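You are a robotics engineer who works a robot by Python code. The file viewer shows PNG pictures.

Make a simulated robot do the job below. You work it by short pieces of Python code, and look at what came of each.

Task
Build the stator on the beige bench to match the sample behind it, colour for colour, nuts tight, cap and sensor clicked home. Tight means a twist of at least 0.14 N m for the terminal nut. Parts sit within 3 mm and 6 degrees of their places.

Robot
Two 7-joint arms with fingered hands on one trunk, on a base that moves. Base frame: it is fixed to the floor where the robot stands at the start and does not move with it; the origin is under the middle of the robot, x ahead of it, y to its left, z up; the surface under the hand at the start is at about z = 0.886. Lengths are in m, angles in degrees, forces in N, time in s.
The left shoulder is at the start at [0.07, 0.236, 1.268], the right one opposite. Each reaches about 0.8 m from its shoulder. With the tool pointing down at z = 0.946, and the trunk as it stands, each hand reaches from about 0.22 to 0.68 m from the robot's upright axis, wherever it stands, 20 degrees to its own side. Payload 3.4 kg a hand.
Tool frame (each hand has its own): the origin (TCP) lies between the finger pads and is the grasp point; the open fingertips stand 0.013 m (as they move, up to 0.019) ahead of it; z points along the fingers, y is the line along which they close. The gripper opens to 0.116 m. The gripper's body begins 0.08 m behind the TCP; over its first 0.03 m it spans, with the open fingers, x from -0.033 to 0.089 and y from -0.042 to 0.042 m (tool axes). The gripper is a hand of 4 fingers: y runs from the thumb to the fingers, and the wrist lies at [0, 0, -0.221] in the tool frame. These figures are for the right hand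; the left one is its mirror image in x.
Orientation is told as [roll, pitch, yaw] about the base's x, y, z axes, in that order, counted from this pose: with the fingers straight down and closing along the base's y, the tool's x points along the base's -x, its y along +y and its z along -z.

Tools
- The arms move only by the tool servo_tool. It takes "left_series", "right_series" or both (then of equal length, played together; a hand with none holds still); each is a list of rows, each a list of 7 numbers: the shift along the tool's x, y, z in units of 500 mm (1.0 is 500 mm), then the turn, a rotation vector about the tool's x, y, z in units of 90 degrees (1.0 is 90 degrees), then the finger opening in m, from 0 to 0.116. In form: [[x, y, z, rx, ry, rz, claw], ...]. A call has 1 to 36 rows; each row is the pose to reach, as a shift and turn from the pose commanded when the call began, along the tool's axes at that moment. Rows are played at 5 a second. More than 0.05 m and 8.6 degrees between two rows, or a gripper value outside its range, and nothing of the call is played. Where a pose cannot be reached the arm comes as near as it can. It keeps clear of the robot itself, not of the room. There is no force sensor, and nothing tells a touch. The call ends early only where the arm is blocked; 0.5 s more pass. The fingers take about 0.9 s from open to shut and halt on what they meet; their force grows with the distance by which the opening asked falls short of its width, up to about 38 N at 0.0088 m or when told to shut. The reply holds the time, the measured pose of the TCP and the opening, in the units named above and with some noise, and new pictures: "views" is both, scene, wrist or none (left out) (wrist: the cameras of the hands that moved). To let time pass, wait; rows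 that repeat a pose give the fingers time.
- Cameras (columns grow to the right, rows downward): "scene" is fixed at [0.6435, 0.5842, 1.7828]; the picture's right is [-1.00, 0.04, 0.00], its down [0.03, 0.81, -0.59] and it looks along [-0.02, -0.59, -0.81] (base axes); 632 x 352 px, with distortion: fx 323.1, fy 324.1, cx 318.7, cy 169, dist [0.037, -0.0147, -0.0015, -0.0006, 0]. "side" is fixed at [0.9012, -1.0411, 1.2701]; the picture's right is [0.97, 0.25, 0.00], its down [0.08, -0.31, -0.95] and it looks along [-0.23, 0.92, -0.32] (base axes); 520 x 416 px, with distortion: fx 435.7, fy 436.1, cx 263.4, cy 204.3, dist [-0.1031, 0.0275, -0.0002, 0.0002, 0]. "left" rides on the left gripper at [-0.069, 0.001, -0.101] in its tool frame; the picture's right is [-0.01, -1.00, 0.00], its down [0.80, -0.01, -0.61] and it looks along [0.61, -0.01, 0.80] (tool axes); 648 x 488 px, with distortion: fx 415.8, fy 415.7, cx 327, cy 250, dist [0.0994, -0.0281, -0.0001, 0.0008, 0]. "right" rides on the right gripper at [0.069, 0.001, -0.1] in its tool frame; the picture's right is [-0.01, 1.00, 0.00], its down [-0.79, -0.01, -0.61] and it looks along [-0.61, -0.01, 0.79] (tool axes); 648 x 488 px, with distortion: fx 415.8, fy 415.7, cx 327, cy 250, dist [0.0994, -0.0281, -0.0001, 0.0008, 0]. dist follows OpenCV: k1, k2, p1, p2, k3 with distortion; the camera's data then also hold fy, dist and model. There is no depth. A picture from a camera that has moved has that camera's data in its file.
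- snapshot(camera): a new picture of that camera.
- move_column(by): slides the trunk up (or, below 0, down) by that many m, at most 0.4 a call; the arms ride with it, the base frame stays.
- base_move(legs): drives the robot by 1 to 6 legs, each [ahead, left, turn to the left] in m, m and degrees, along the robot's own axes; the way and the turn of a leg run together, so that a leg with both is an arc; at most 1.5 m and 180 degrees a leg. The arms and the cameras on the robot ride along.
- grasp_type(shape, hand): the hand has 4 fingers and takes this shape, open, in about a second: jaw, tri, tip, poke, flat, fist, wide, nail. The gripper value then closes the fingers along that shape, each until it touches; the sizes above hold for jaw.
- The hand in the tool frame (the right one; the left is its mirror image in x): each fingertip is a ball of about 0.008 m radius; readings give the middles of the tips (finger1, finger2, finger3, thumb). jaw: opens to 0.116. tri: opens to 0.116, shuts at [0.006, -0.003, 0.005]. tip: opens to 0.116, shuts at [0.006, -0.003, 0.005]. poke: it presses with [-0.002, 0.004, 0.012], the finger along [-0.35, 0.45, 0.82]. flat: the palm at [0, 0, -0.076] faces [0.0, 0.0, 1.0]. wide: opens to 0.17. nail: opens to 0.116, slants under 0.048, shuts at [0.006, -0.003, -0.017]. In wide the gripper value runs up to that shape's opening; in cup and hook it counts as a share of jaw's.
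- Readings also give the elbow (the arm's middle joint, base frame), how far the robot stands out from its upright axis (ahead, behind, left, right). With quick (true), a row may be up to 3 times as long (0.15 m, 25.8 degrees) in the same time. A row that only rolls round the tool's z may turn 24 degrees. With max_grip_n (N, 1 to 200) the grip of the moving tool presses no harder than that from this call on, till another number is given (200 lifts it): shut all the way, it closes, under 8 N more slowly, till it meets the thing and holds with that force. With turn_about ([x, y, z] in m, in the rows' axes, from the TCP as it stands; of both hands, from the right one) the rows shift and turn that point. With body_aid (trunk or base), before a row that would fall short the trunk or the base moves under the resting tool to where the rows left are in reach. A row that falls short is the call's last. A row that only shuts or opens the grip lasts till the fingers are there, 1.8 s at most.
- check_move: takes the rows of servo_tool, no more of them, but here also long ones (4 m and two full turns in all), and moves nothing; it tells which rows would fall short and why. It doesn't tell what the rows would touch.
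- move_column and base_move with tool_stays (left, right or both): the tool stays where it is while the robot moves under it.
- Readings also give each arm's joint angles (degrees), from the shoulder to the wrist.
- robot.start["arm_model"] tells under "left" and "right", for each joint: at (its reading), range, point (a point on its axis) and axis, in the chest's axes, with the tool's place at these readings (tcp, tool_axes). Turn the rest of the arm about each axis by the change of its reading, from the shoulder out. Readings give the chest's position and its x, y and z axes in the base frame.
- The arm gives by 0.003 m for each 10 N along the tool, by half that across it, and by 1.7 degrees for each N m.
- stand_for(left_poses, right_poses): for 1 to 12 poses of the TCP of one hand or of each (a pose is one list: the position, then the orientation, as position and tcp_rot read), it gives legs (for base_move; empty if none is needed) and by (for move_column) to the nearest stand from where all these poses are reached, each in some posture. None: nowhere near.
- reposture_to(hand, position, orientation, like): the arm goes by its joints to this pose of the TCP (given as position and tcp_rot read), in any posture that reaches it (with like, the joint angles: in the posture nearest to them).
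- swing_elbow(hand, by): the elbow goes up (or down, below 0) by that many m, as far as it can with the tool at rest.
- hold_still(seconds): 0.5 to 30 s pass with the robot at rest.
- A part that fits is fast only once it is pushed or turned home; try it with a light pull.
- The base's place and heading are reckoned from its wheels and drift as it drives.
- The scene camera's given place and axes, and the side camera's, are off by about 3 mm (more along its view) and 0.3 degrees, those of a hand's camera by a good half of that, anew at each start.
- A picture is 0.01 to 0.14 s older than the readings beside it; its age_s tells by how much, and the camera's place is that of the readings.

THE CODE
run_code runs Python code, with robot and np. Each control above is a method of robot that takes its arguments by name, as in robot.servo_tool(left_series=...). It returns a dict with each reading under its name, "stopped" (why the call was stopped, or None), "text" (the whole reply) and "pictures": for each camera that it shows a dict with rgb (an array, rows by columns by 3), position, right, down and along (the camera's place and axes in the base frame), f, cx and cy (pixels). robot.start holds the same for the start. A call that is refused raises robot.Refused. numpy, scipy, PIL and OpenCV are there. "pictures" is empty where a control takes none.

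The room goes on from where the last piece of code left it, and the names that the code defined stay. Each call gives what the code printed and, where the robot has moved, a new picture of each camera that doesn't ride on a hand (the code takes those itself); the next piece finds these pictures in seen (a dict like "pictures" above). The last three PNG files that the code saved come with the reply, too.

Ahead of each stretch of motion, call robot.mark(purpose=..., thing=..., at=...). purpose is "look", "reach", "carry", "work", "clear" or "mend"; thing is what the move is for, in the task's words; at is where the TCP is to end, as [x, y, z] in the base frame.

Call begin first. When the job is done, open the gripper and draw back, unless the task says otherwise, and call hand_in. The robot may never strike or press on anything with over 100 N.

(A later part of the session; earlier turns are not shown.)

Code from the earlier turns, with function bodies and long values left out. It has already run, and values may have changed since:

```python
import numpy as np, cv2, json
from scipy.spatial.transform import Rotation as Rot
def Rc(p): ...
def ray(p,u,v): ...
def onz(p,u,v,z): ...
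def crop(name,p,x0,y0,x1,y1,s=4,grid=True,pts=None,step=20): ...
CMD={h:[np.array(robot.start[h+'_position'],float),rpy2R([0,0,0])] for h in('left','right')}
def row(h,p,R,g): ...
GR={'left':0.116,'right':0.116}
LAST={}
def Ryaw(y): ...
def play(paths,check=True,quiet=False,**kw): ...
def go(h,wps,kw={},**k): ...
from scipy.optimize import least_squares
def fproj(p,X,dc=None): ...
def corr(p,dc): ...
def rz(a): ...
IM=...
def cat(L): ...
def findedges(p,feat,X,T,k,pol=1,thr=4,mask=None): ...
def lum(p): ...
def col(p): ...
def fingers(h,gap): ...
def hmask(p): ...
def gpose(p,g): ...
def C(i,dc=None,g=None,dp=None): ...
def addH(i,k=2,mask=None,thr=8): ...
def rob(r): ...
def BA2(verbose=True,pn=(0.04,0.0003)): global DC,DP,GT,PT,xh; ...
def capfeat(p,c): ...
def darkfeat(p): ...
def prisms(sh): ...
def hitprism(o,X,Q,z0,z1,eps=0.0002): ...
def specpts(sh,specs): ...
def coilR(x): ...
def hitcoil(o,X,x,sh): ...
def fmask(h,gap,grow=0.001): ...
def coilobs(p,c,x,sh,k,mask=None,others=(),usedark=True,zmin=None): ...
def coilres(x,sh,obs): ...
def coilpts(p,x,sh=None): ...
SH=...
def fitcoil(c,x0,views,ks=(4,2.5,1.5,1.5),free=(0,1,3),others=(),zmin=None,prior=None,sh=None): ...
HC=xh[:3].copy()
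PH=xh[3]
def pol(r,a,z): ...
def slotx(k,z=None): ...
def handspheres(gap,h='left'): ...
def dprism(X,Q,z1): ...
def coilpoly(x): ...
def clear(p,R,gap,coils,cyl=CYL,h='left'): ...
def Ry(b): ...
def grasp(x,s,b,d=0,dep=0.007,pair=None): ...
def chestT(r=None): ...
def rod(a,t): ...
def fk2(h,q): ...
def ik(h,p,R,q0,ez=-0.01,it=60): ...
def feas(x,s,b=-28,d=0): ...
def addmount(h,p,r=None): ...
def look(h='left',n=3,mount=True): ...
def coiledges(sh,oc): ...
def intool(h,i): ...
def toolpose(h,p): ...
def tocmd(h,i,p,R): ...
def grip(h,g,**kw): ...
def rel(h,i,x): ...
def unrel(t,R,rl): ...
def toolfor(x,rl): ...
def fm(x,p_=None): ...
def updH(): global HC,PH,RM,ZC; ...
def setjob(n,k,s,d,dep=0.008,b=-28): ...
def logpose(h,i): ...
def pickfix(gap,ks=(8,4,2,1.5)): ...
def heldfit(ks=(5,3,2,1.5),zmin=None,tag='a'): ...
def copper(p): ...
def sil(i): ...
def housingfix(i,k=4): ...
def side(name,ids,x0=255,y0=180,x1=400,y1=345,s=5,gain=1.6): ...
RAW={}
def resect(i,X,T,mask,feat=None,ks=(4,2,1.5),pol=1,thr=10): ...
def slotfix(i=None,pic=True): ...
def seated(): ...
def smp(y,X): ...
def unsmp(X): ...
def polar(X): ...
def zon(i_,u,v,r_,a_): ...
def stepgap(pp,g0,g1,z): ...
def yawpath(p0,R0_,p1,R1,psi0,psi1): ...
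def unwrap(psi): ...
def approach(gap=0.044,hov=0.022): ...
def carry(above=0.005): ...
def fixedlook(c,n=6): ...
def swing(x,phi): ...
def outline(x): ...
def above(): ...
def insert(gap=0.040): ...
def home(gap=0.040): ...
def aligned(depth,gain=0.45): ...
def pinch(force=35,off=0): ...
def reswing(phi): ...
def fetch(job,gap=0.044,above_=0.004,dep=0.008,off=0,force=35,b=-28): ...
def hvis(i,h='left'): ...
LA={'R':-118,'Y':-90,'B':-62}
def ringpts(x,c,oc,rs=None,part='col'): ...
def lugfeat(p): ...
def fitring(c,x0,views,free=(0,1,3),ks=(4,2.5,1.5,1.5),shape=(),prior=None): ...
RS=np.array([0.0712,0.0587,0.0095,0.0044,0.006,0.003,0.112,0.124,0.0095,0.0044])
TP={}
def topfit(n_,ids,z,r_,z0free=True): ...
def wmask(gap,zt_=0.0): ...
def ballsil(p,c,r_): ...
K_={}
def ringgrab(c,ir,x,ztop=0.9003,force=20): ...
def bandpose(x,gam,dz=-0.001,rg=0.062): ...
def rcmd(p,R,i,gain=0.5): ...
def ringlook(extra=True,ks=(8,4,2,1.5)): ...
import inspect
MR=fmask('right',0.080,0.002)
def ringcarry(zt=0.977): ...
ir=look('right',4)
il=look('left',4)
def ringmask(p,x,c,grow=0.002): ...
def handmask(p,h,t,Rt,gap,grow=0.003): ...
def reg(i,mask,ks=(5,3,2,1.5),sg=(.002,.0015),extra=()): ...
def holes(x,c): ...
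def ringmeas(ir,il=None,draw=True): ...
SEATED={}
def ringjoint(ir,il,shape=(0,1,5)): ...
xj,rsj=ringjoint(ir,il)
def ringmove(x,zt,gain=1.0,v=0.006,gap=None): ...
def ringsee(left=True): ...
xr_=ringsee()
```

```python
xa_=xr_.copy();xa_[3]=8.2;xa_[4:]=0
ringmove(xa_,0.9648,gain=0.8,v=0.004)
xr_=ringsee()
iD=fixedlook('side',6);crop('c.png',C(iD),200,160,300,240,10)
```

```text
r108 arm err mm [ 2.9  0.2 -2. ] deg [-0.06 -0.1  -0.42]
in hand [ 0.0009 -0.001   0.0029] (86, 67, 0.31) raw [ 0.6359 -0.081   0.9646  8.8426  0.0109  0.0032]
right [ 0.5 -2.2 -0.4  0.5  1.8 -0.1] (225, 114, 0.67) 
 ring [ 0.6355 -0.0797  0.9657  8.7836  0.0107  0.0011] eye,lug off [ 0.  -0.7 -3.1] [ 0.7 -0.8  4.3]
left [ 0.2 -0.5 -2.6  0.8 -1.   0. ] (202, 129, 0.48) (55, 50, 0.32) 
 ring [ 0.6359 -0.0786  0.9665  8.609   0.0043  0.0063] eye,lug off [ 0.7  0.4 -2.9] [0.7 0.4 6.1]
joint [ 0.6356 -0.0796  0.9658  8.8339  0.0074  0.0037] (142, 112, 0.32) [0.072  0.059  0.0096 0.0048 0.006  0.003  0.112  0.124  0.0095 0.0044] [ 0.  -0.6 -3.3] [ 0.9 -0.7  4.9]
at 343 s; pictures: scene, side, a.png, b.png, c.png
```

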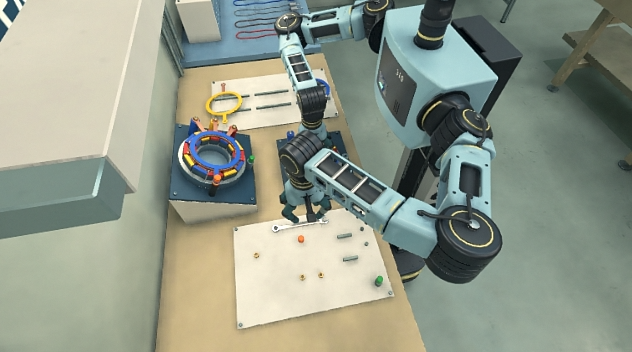

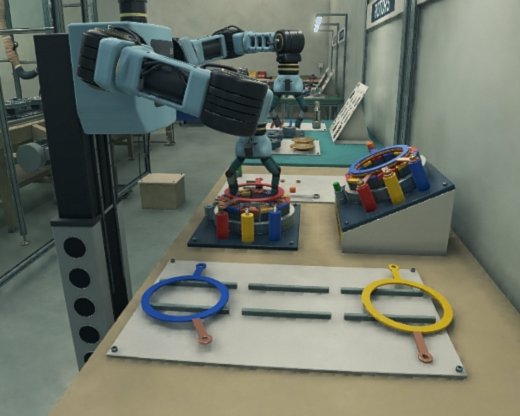

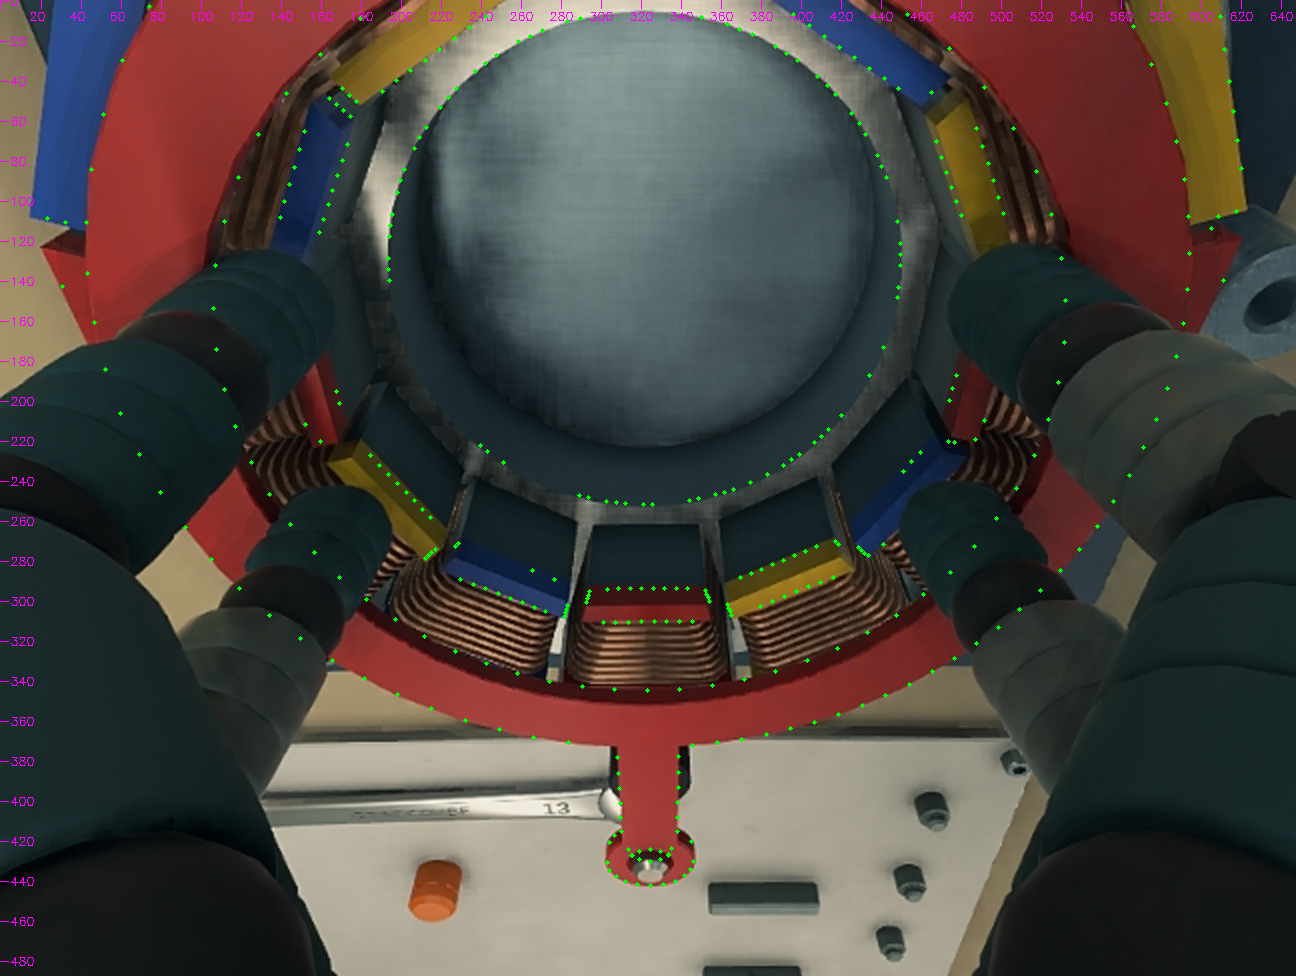

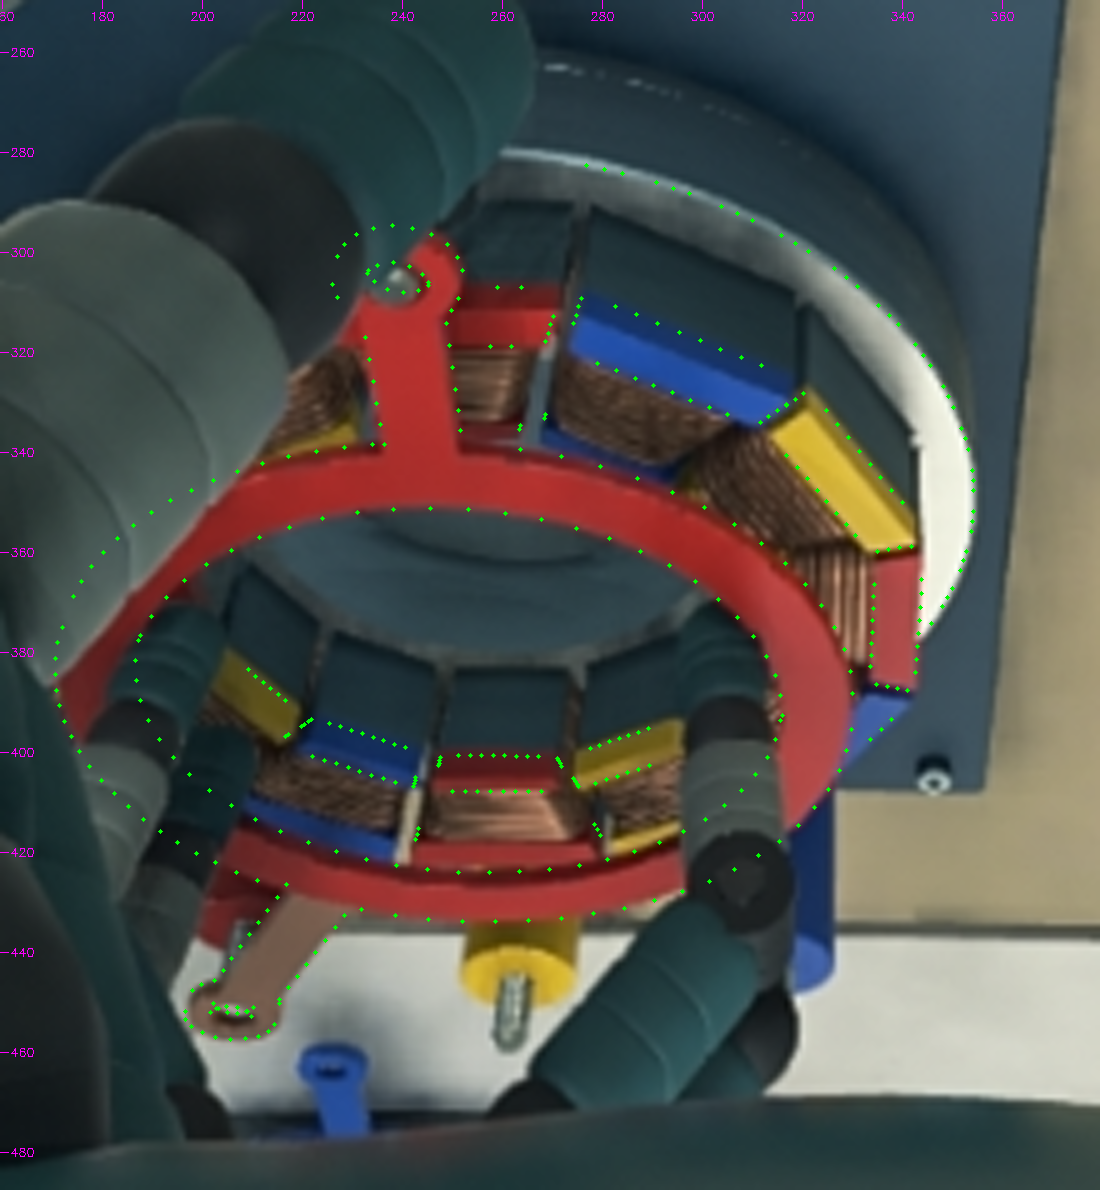

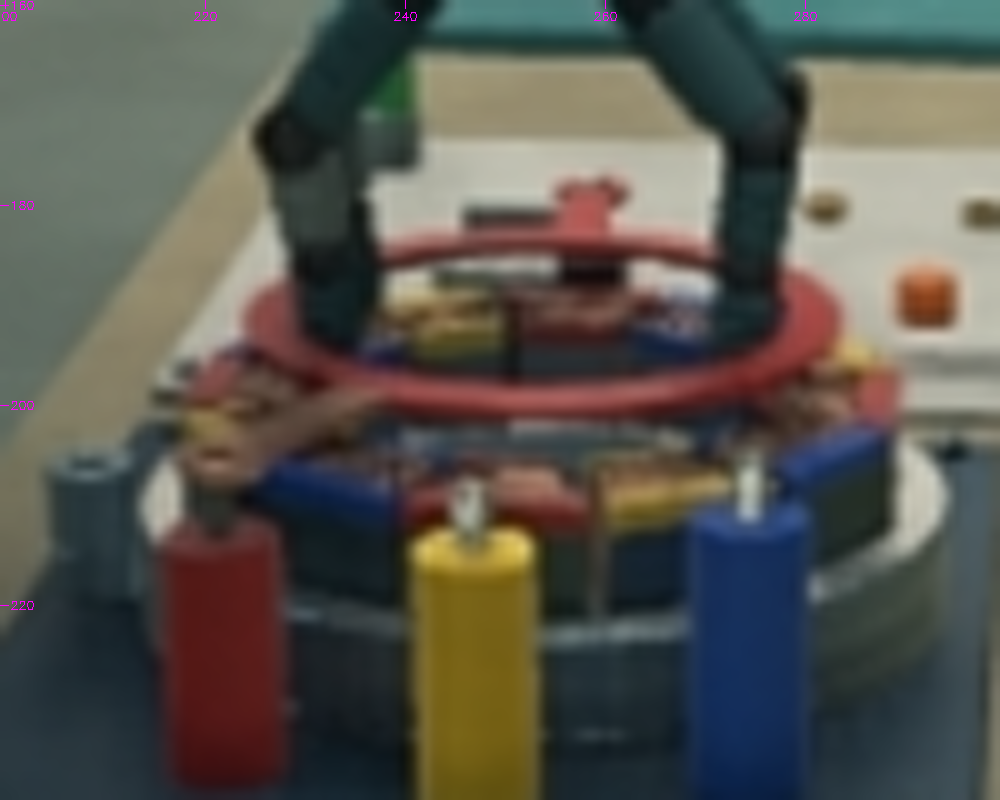

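```python
xa_=xr_.copy();xa_[3]=8.75;xa_[4:]=0
ringmove(xa_,0.9570,gain=0.7,v=0.0035)
xr_=ringsee()
iD=fixedlook('side',6);crop('c.png',C(iD),200,160,300,240,10)
```

```text
r111 arm err mm [ 1.7 -1.  -1. ] deg [-0.2  -0.03 -0.59]
in hand [ 0.0011 -0.0007  0.0029] (85, 56, 0.38) raw [ 0.6341 -0.0821  0.9569  8.4612  0.0104 -0.0024]
right [ 0.3 -1.4 -3.  -0.9  1.3  1.6] (204, 112, 0.61) 
 ring [ 0.6349 -0.0799  0.9564  8.5511  0.0106 -0.0053] eye,lug off [ -0.1  -0.9 -12.5] [-0.4 -0.8 -5.2]
left [ 0.3 -0.6 -2.2  0.9 -0.9  0.7] (184, 123, 0.53) (51, 48, 0.24) 
 ring [ 0.6358 -0.0794  0.9564  8.6659  0.0045  0.0016] eye,lug off [  0.5  -0.3 -13.1] [ 0.8 -0.3 -4.2]
joint [ 0.6353 -0.0796  0.9564  8.7342  0.0061  0.0034] (136, 96, 0.38) [0.072  0.059  0.0096 0.0048 0.006  0.003  0.112  0.124  0.0095 0.0044] [ -0.1  -0.6 -12.9] [ 0.3 -0.6 -4.3]
at 344 s; pictures: scene, side, a.png, b.png, c.png
```

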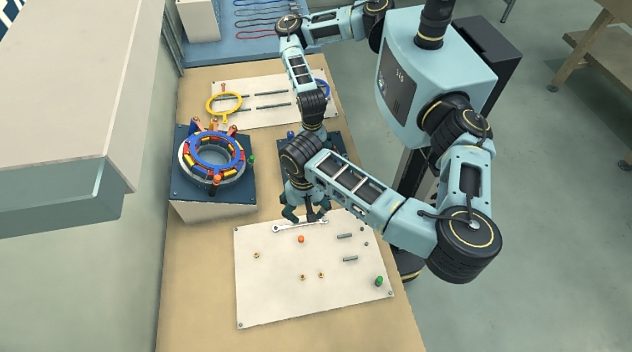

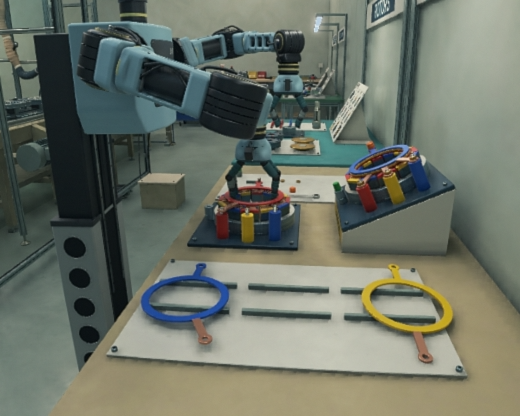

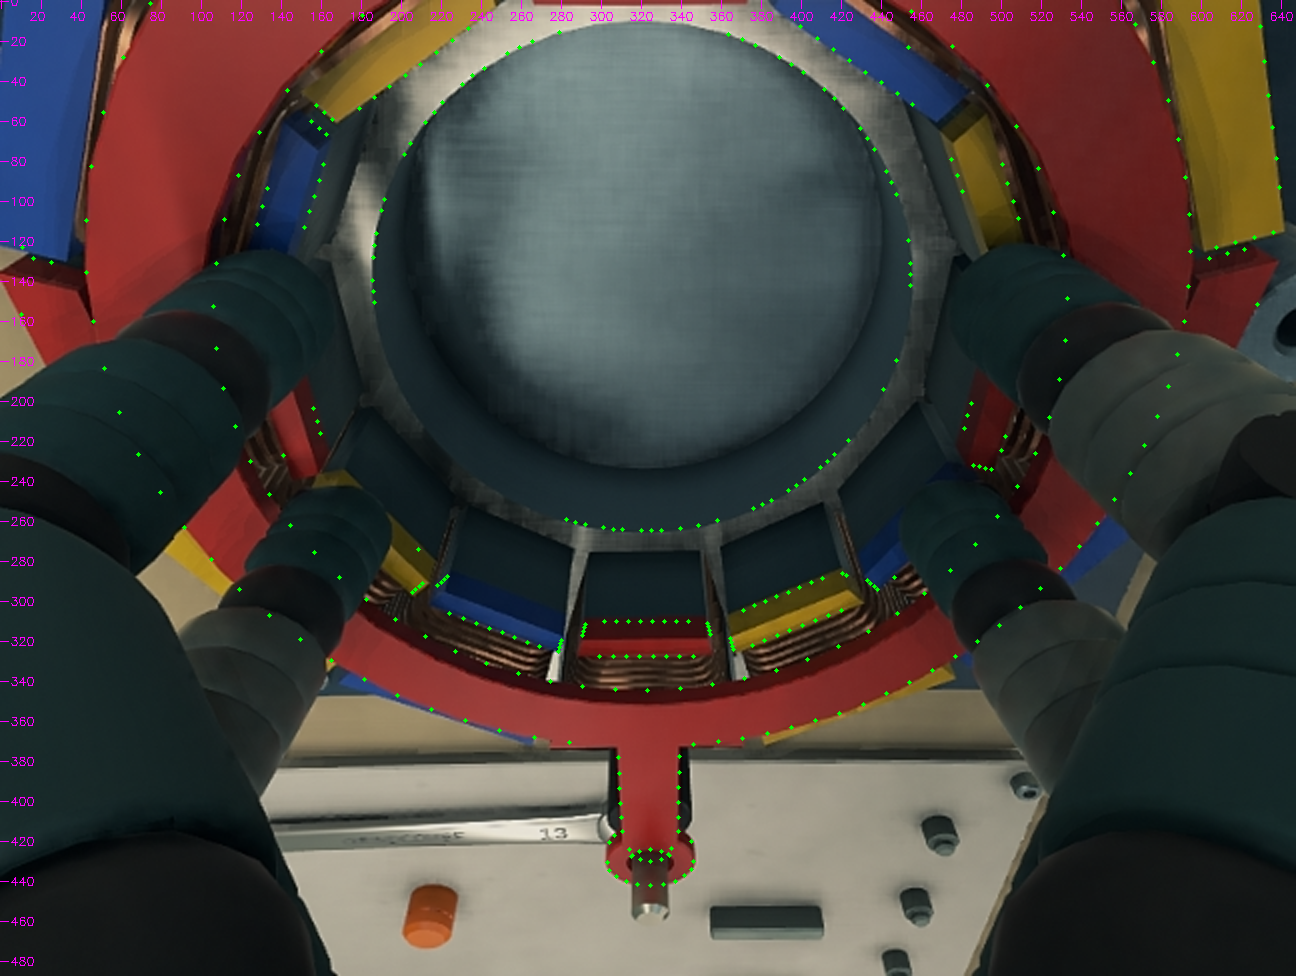

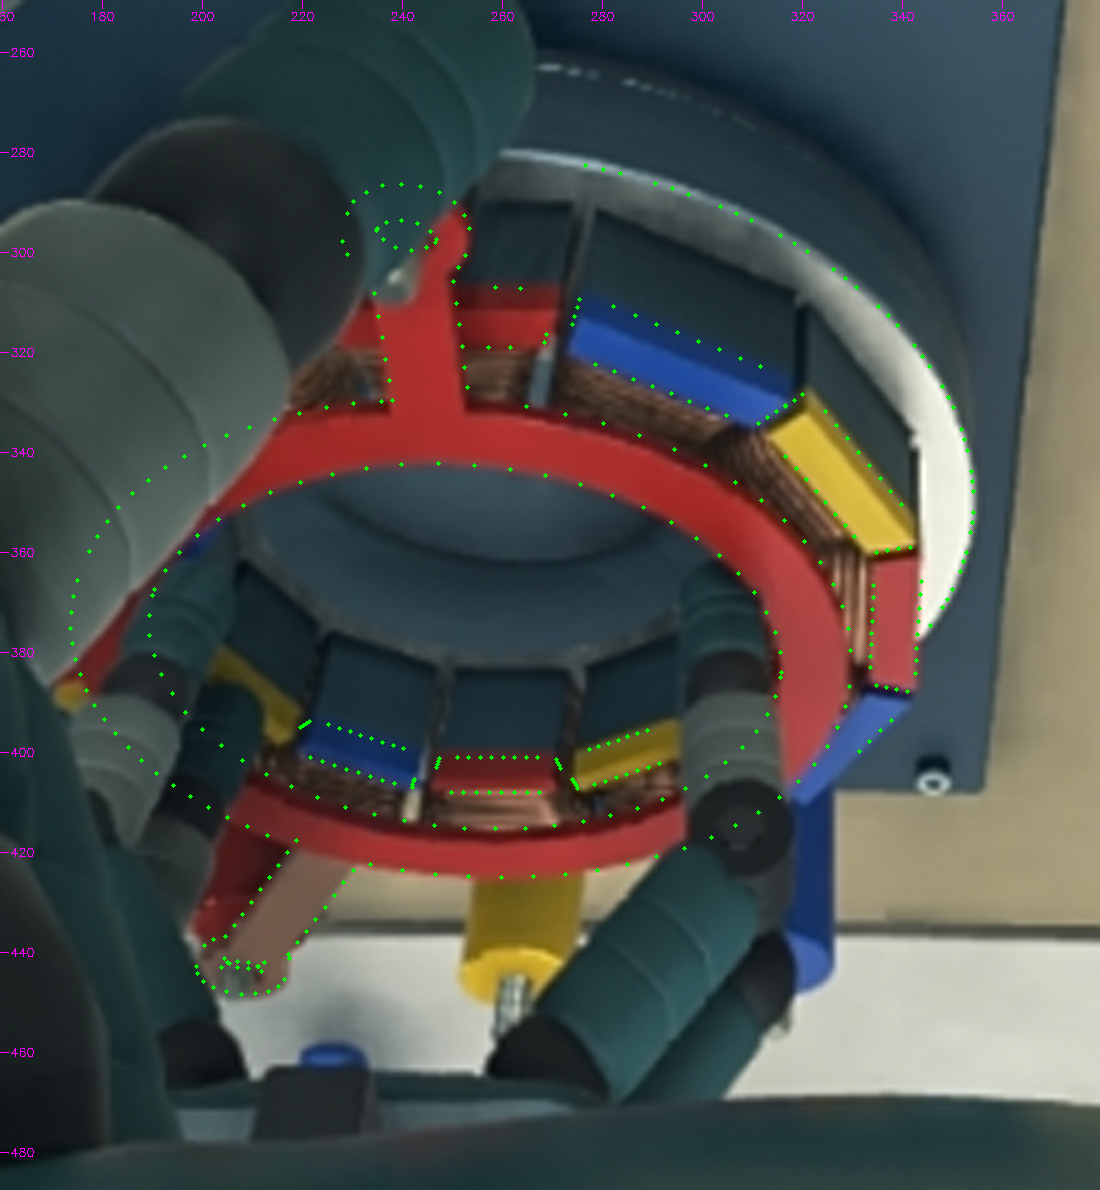

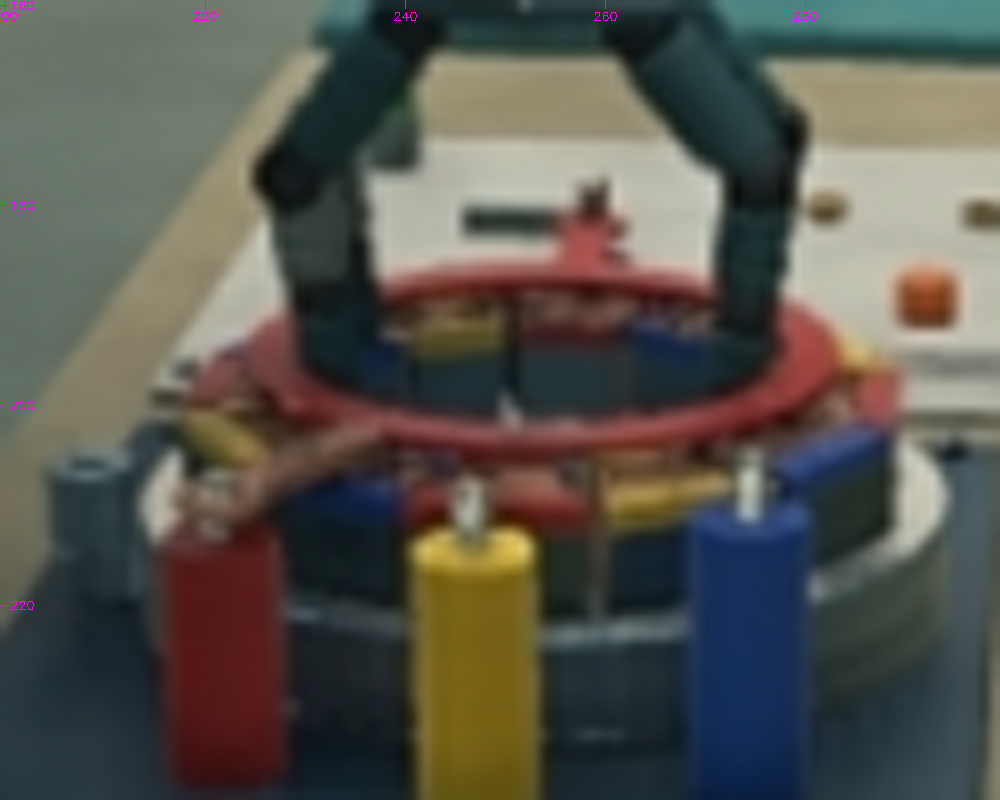

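```python
robot.mark(purpose='clear',thing='red ring',at=list(CMD['right'][0]))
K_['cmdR']=(CMD['right'][0].copy(),CMD['right'][1].copy(),xr_.copy(),K_['RL'])
pc=CMD['right'][0].copy();Rk=CMD['right'][1].copy()
play({'right':[(pc,Rk,0.080),(pc,Rk,0.072),(pc+[0,0,0.002],Rk,0.066),(pc+[0,0,0.008],Rk,0.066)]},quiet=True)
def ringseat(c,z):
    ir=look('right',4);il=look('left',4);x=np.array([HC[0],HC[1],z,PH,0,0]);m=fmask('right',GR['right'],0.002)
    y,q,X=reg(ir,m|ringmask(C(ir),x,c,0.003));t,Rt=toolpose('right',IM[ir][1]);ml=fmask('left',GR['left'],0.002)|handmask(C(il),'right',t,Rt,GR['right']);y2,q2,X=reg(il,ml|ringmask(C(il),x,c,0.003))
    x,q3,_=fitring(c,x,[(C(ir),m),(C(il),ml)],ks=(5,3,2,1.5),free=range(6));print(y,q,y2,q2,'\nseated',x.round(4),q3,*holes(x,c));SEATED[c]=x
    crop('a.png',C(ir),0,0,648,488,2,pts=fproj(C(ir),ringpts(x,c,C(ir)['position'])[0]));crop('b.png',C(il),160,250,380,488,5)
    iD=fixedlook('side',6);crop('c.png',C(iD),200,160,300,240,10);return x
ringseat('R',0.950)
xY,q,_=fitring('Y',[0.978,-0.402,0.900,9.6,0,0],[(C(fixedlook('side',6)),None),(C(fixedlook('scene',6)),None)],ks=(4,3,2,2),free=(0,1,2,3));print('Y',xY.round(4),q)
def chkpose(h,p,R,g=0.066):
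    print(robot.check_move(**{h+'_series':[row(h,p,R,g)]})['text'])
chkpose('right',[xY[0],xY[1],0.903],Ryaw(99));chkpose('right',[xY[0],xY[1],0.93],Ryaw(99))
```

```text
[-0.9 -0.8 -0.1 -0.5  3.6  1. ] (172, 125, 0.47) [-0.1 -1.  -3.   0.9 -0.7  0.4] (153, 91, 0.54) 
seated [ 0.6354 -0.0792  0.9505  8.6106 -0.0001  0.0021] (140, 99, 0.36) [  0.2  -0.2 -19.5] [ 0.2 -0.2 -9.6]
Y [ 0.9772 -0.4012  0.8982  8.2953  0.      0.    ] (336, 142, 0.85)
every row is in reach
right fingertips at the last pose, as now bent (base frame): [[0.941, -0.427, 0.899], [0.935, -0.39, 0.899], [1.016, -0.377, 0.899], [1.022, -0.415, 0.899]]
every row is in reach
right fingertips at the last pose, as now bent (base frame): [[0.941, -0.427, 0.926], [0.935, -0.39, 0.926], [1.016, -0.377, 0.926], [1.022, -0.415, 0.926]]
at 346 s; pictures: scene, side, a.png, b.png, c.png
```

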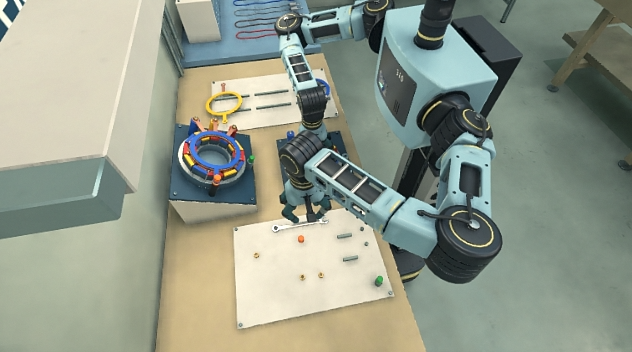

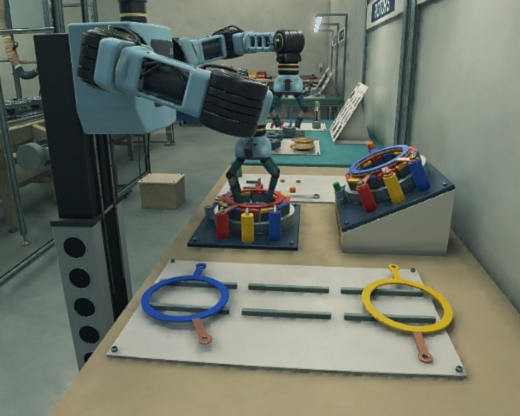

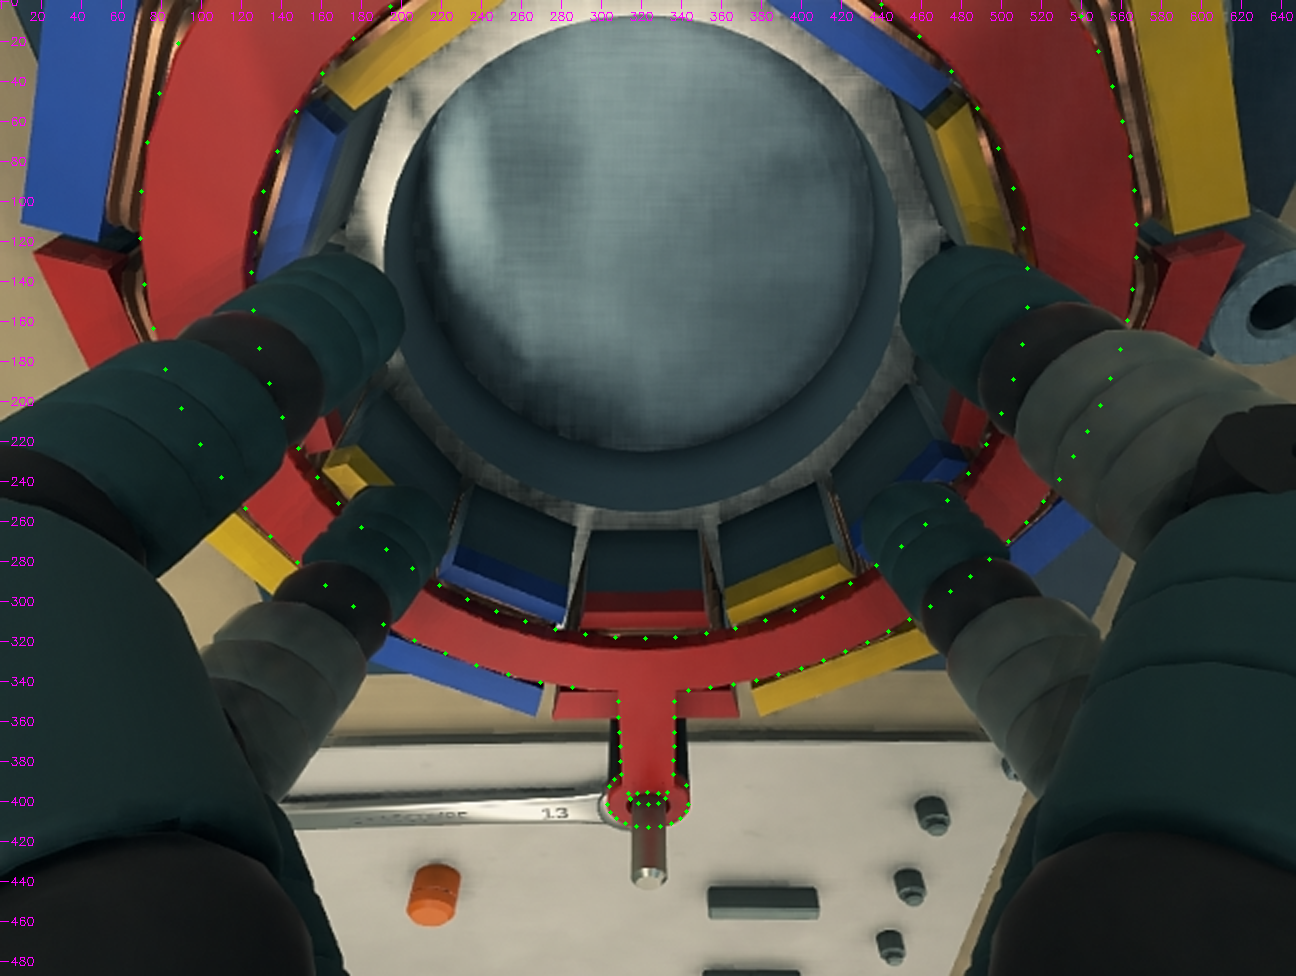

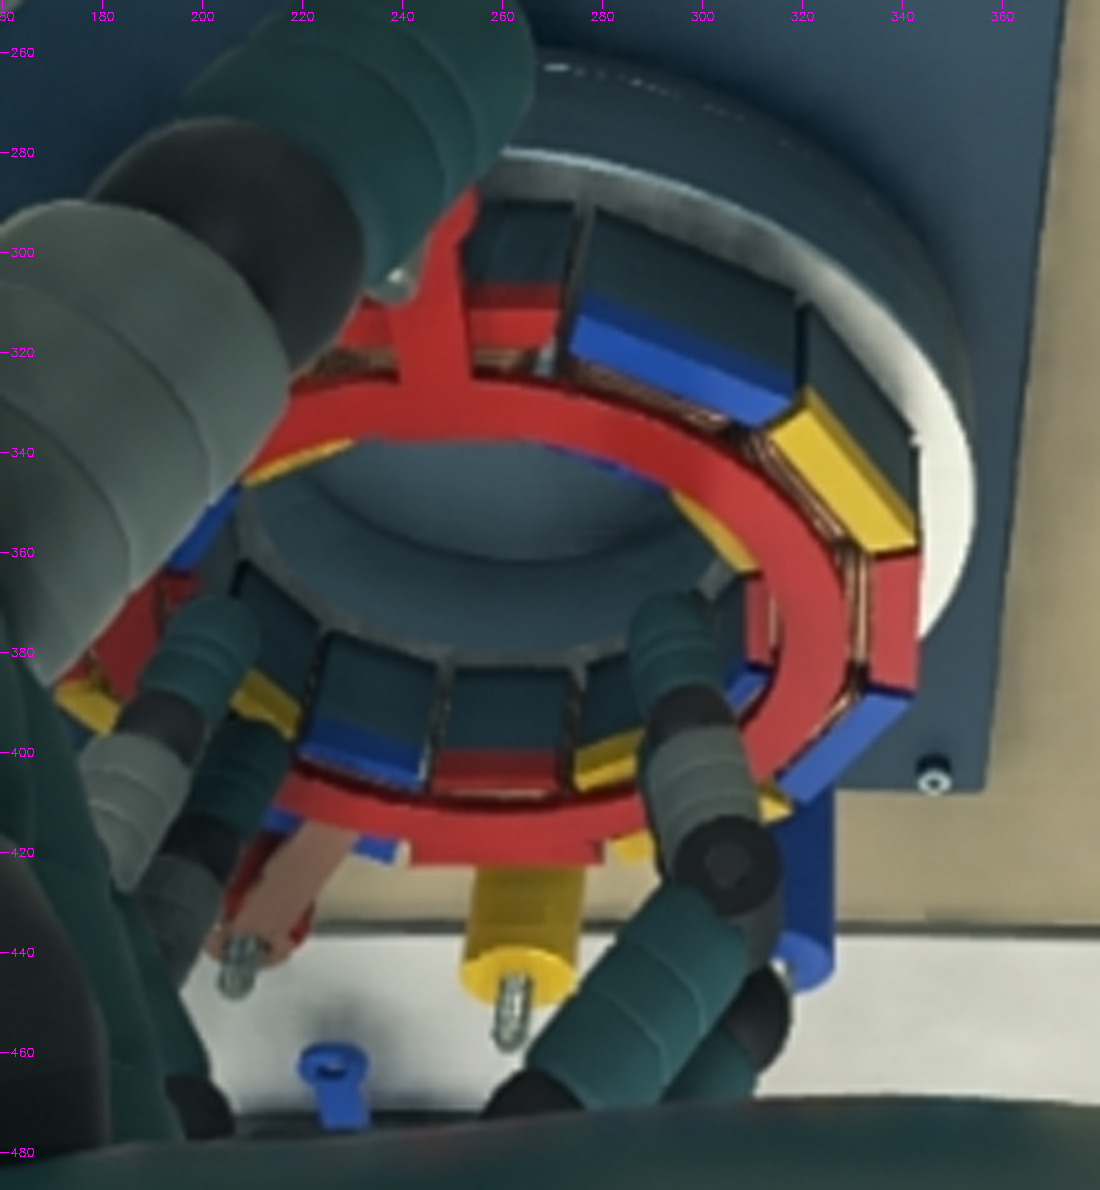

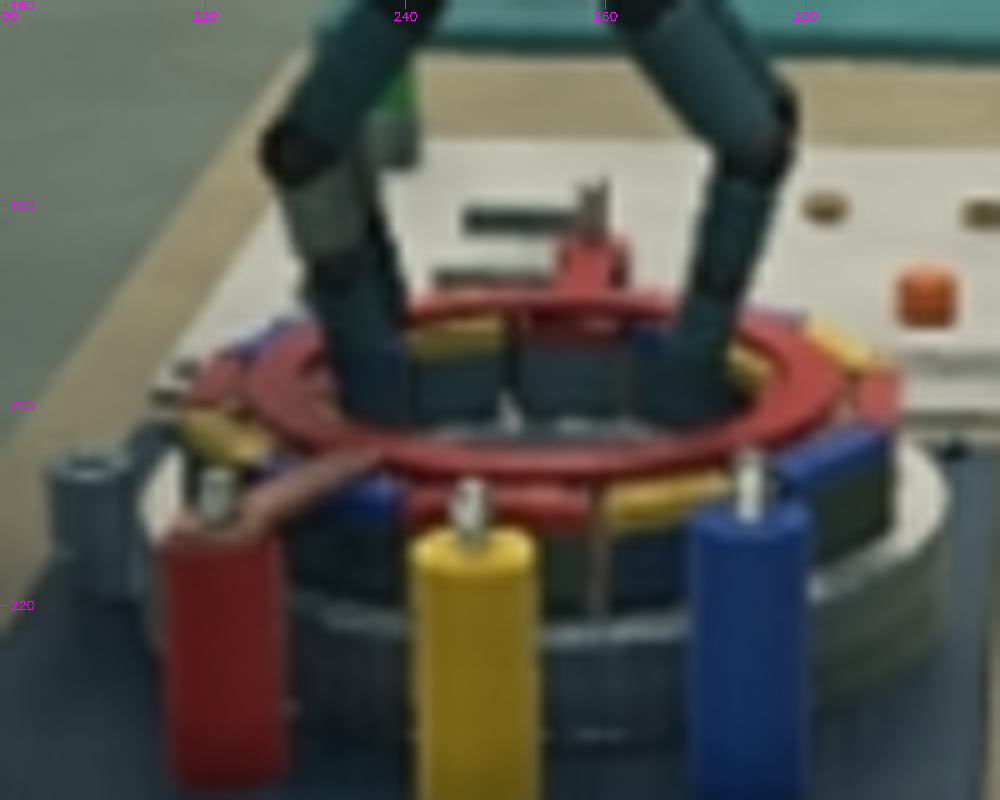

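```python
NM={'R':'red','Y':'yellow','B':'blue'}
def ringapproach(c,x,via):
    K_['c']=c;robot.mark(purpose='reach',thing=NM[c]+' ring',at=[x[0],x[1],0.9035])
    Rg=Rot.from_rotvec(-np.radians([-0.1,-0.2,-0.3])).as_matrix()@Ryaw(x[3]+90);p=np.array([x[0],x[1],0.922])-[0.0015,-0.001,-0.001];p0,Rs=CMD['right']
    go('right',[([p0[0],p0[1],1.0],Rs,0.066,0.02),(via,Rg,0.066,0.04),(p+[0,0,0.03],Rg,0.066,0.04),(p,Rg,0.066,0.015)],blend=0.04,ease=2,kw=dict(quiet=True))
    ir=look('right',4);t,Rt=logpose('right',ir);m=fmask('right',0.066,0.002)
    x,q,_=fitring(c,x,[(C(ir),m)],ks=(10,6,3,1.5),free=(0,1,2,3));x6,q6,_=fitring(c,x,[(C(ir),m)],ks=(3,1.5),free=range(6));print(x.round(4),q,'\n',x6.round(4),q6,LAST['right_joint angles'],LAST['chest position'])
    crop('a.png',C(ir),0,0,648,488,2,pts=fproj(C(ir),ringpts(x,c,C(ir)['position'])[0]));K_['i']=ir;K_['x']=x;return x
xY[2]=0.900;xY[3]=9.0
xY=ringapproach('Y',xY,[0.73,-0.29,1.0])
```

```text
r119 arm err mm [ 1.7 -1.7 -1. ] deg [-0.08 -0.16 -0.35]
[ 0.9723 -0.4062  0.9037  6.6111  0.      0.    ] (47, 27, 0.55) 
 [ 0.976  -0.4048  0.8996  9.1522  0.044   0.0655] (69, 58, 0.22) [74.9, 37.7, -85.3, 33.8, -92.8, 77.4, -0.8] [0.3092, -0.1059, 1.271]
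at 351 s; pictures: scene, side, a.png
```

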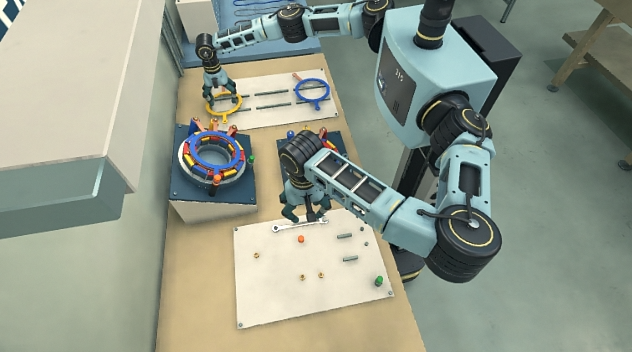

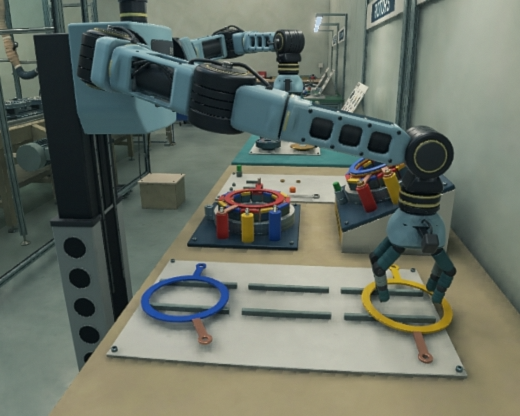

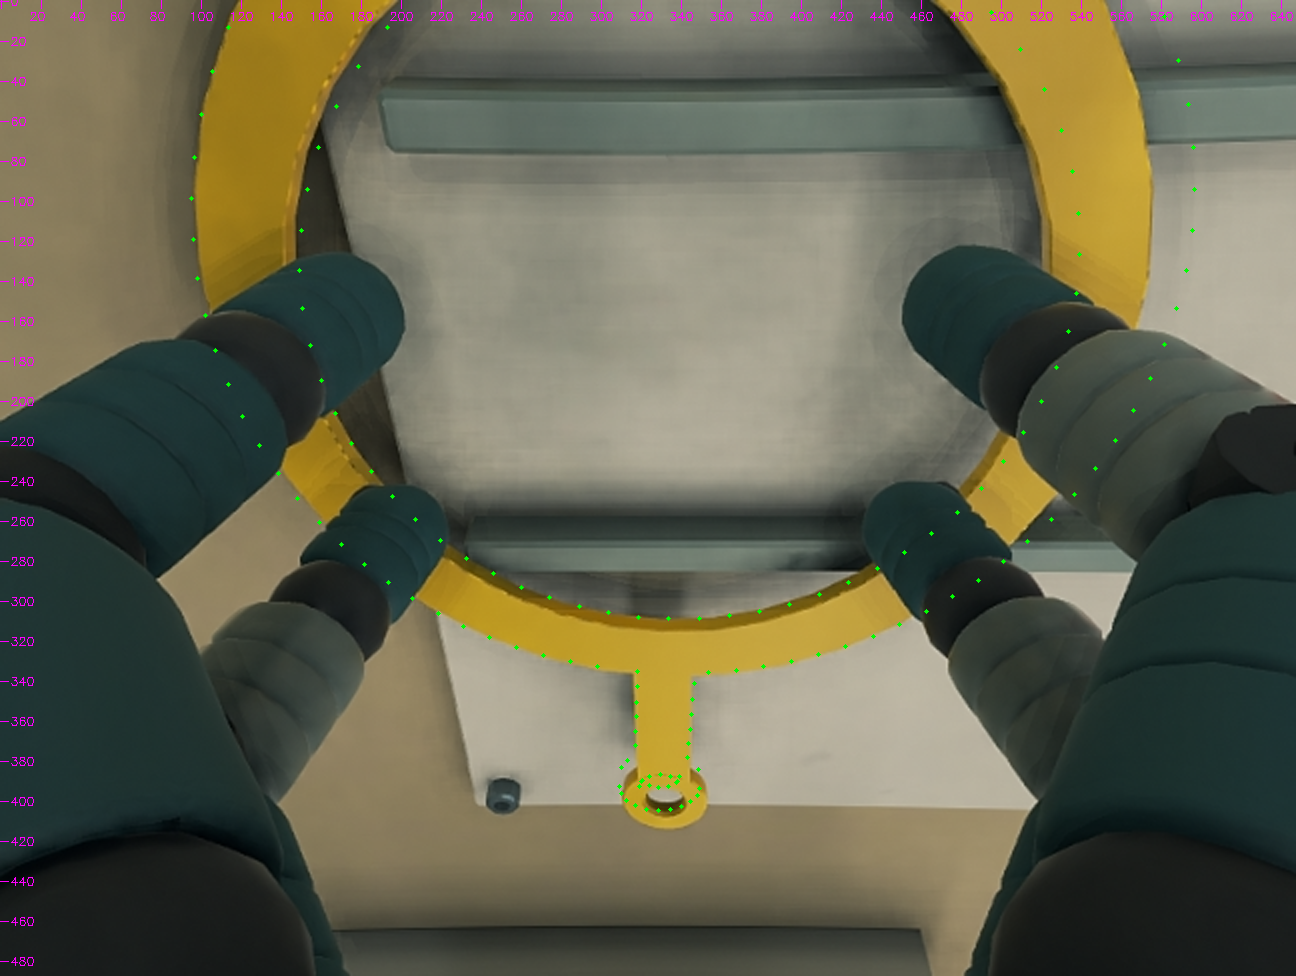

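```python
def _f():
    ir=K_['i'];m=fmask('right',0.066,0.002);x=np.array([0.976,-0.4048,0.8996,9.15,0.044,0.0655])
    x,q,_=fitring('Y',x,[(C(ir),m)],ks=(4,3,2,1.5),free=range(6));print(x.round(4),q)
    iD=fixedlook('side',6);t,Rt=toolpose('right',IM[ir][1]);ms=handmask(C(iD),'right',t,Rt,0.066,0.002)
    xs,q,_=fitring('Y',x,[(C(iD),ms)],ks=(4,3,2,1.5),free=range(6),prior=[.003,.003,.002,2,.05,.05]);print('side',xs.round(4),q)
    xb,q,_=fitring('B',[0.6242,-0.4678,0.900,8.7,0,0],[(C(iD),None)],ks=(4,3,2,1.5),free=range(6),prior=[.003,.003,.002,2,.05,.05]);print('side B',xb.round(4),q)
    crop('a.png',C(ir),0,0,648,488,2,pts=fproj(C(ir),ringpts(x,'Y',C(ir)['position'])[0]))
    crop('b.png',C(iD),330,230,480,380,8,pts=fproj(C(iD),np.concatenate([ringpts(xs,'Y',C(iD)['position'],None,k)[0] for k in('col','lug')])))
    for uv in [(192,52),(197,75),(300,46),(300,77),(235,272),(235,285),(400,272),(400,285)]: print(uv,((onz(C(ir),uv,0.898)-x[:3])@rz(PH)).round(4)) if False else None
    return x
xY=_f()
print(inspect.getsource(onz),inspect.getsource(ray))
```

```text
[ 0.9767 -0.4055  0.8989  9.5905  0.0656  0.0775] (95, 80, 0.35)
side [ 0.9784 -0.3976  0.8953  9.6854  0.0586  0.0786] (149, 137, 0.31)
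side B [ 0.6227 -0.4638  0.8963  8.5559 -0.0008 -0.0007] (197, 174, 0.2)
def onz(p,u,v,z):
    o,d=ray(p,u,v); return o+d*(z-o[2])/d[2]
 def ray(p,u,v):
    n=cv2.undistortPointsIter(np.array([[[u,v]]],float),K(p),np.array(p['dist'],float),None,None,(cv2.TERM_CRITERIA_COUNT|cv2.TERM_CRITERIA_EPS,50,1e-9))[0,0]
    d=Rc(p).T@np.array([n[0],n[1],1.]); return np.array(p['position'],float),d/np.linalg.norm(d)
at 351 s; pictures: a.png, b.png
```

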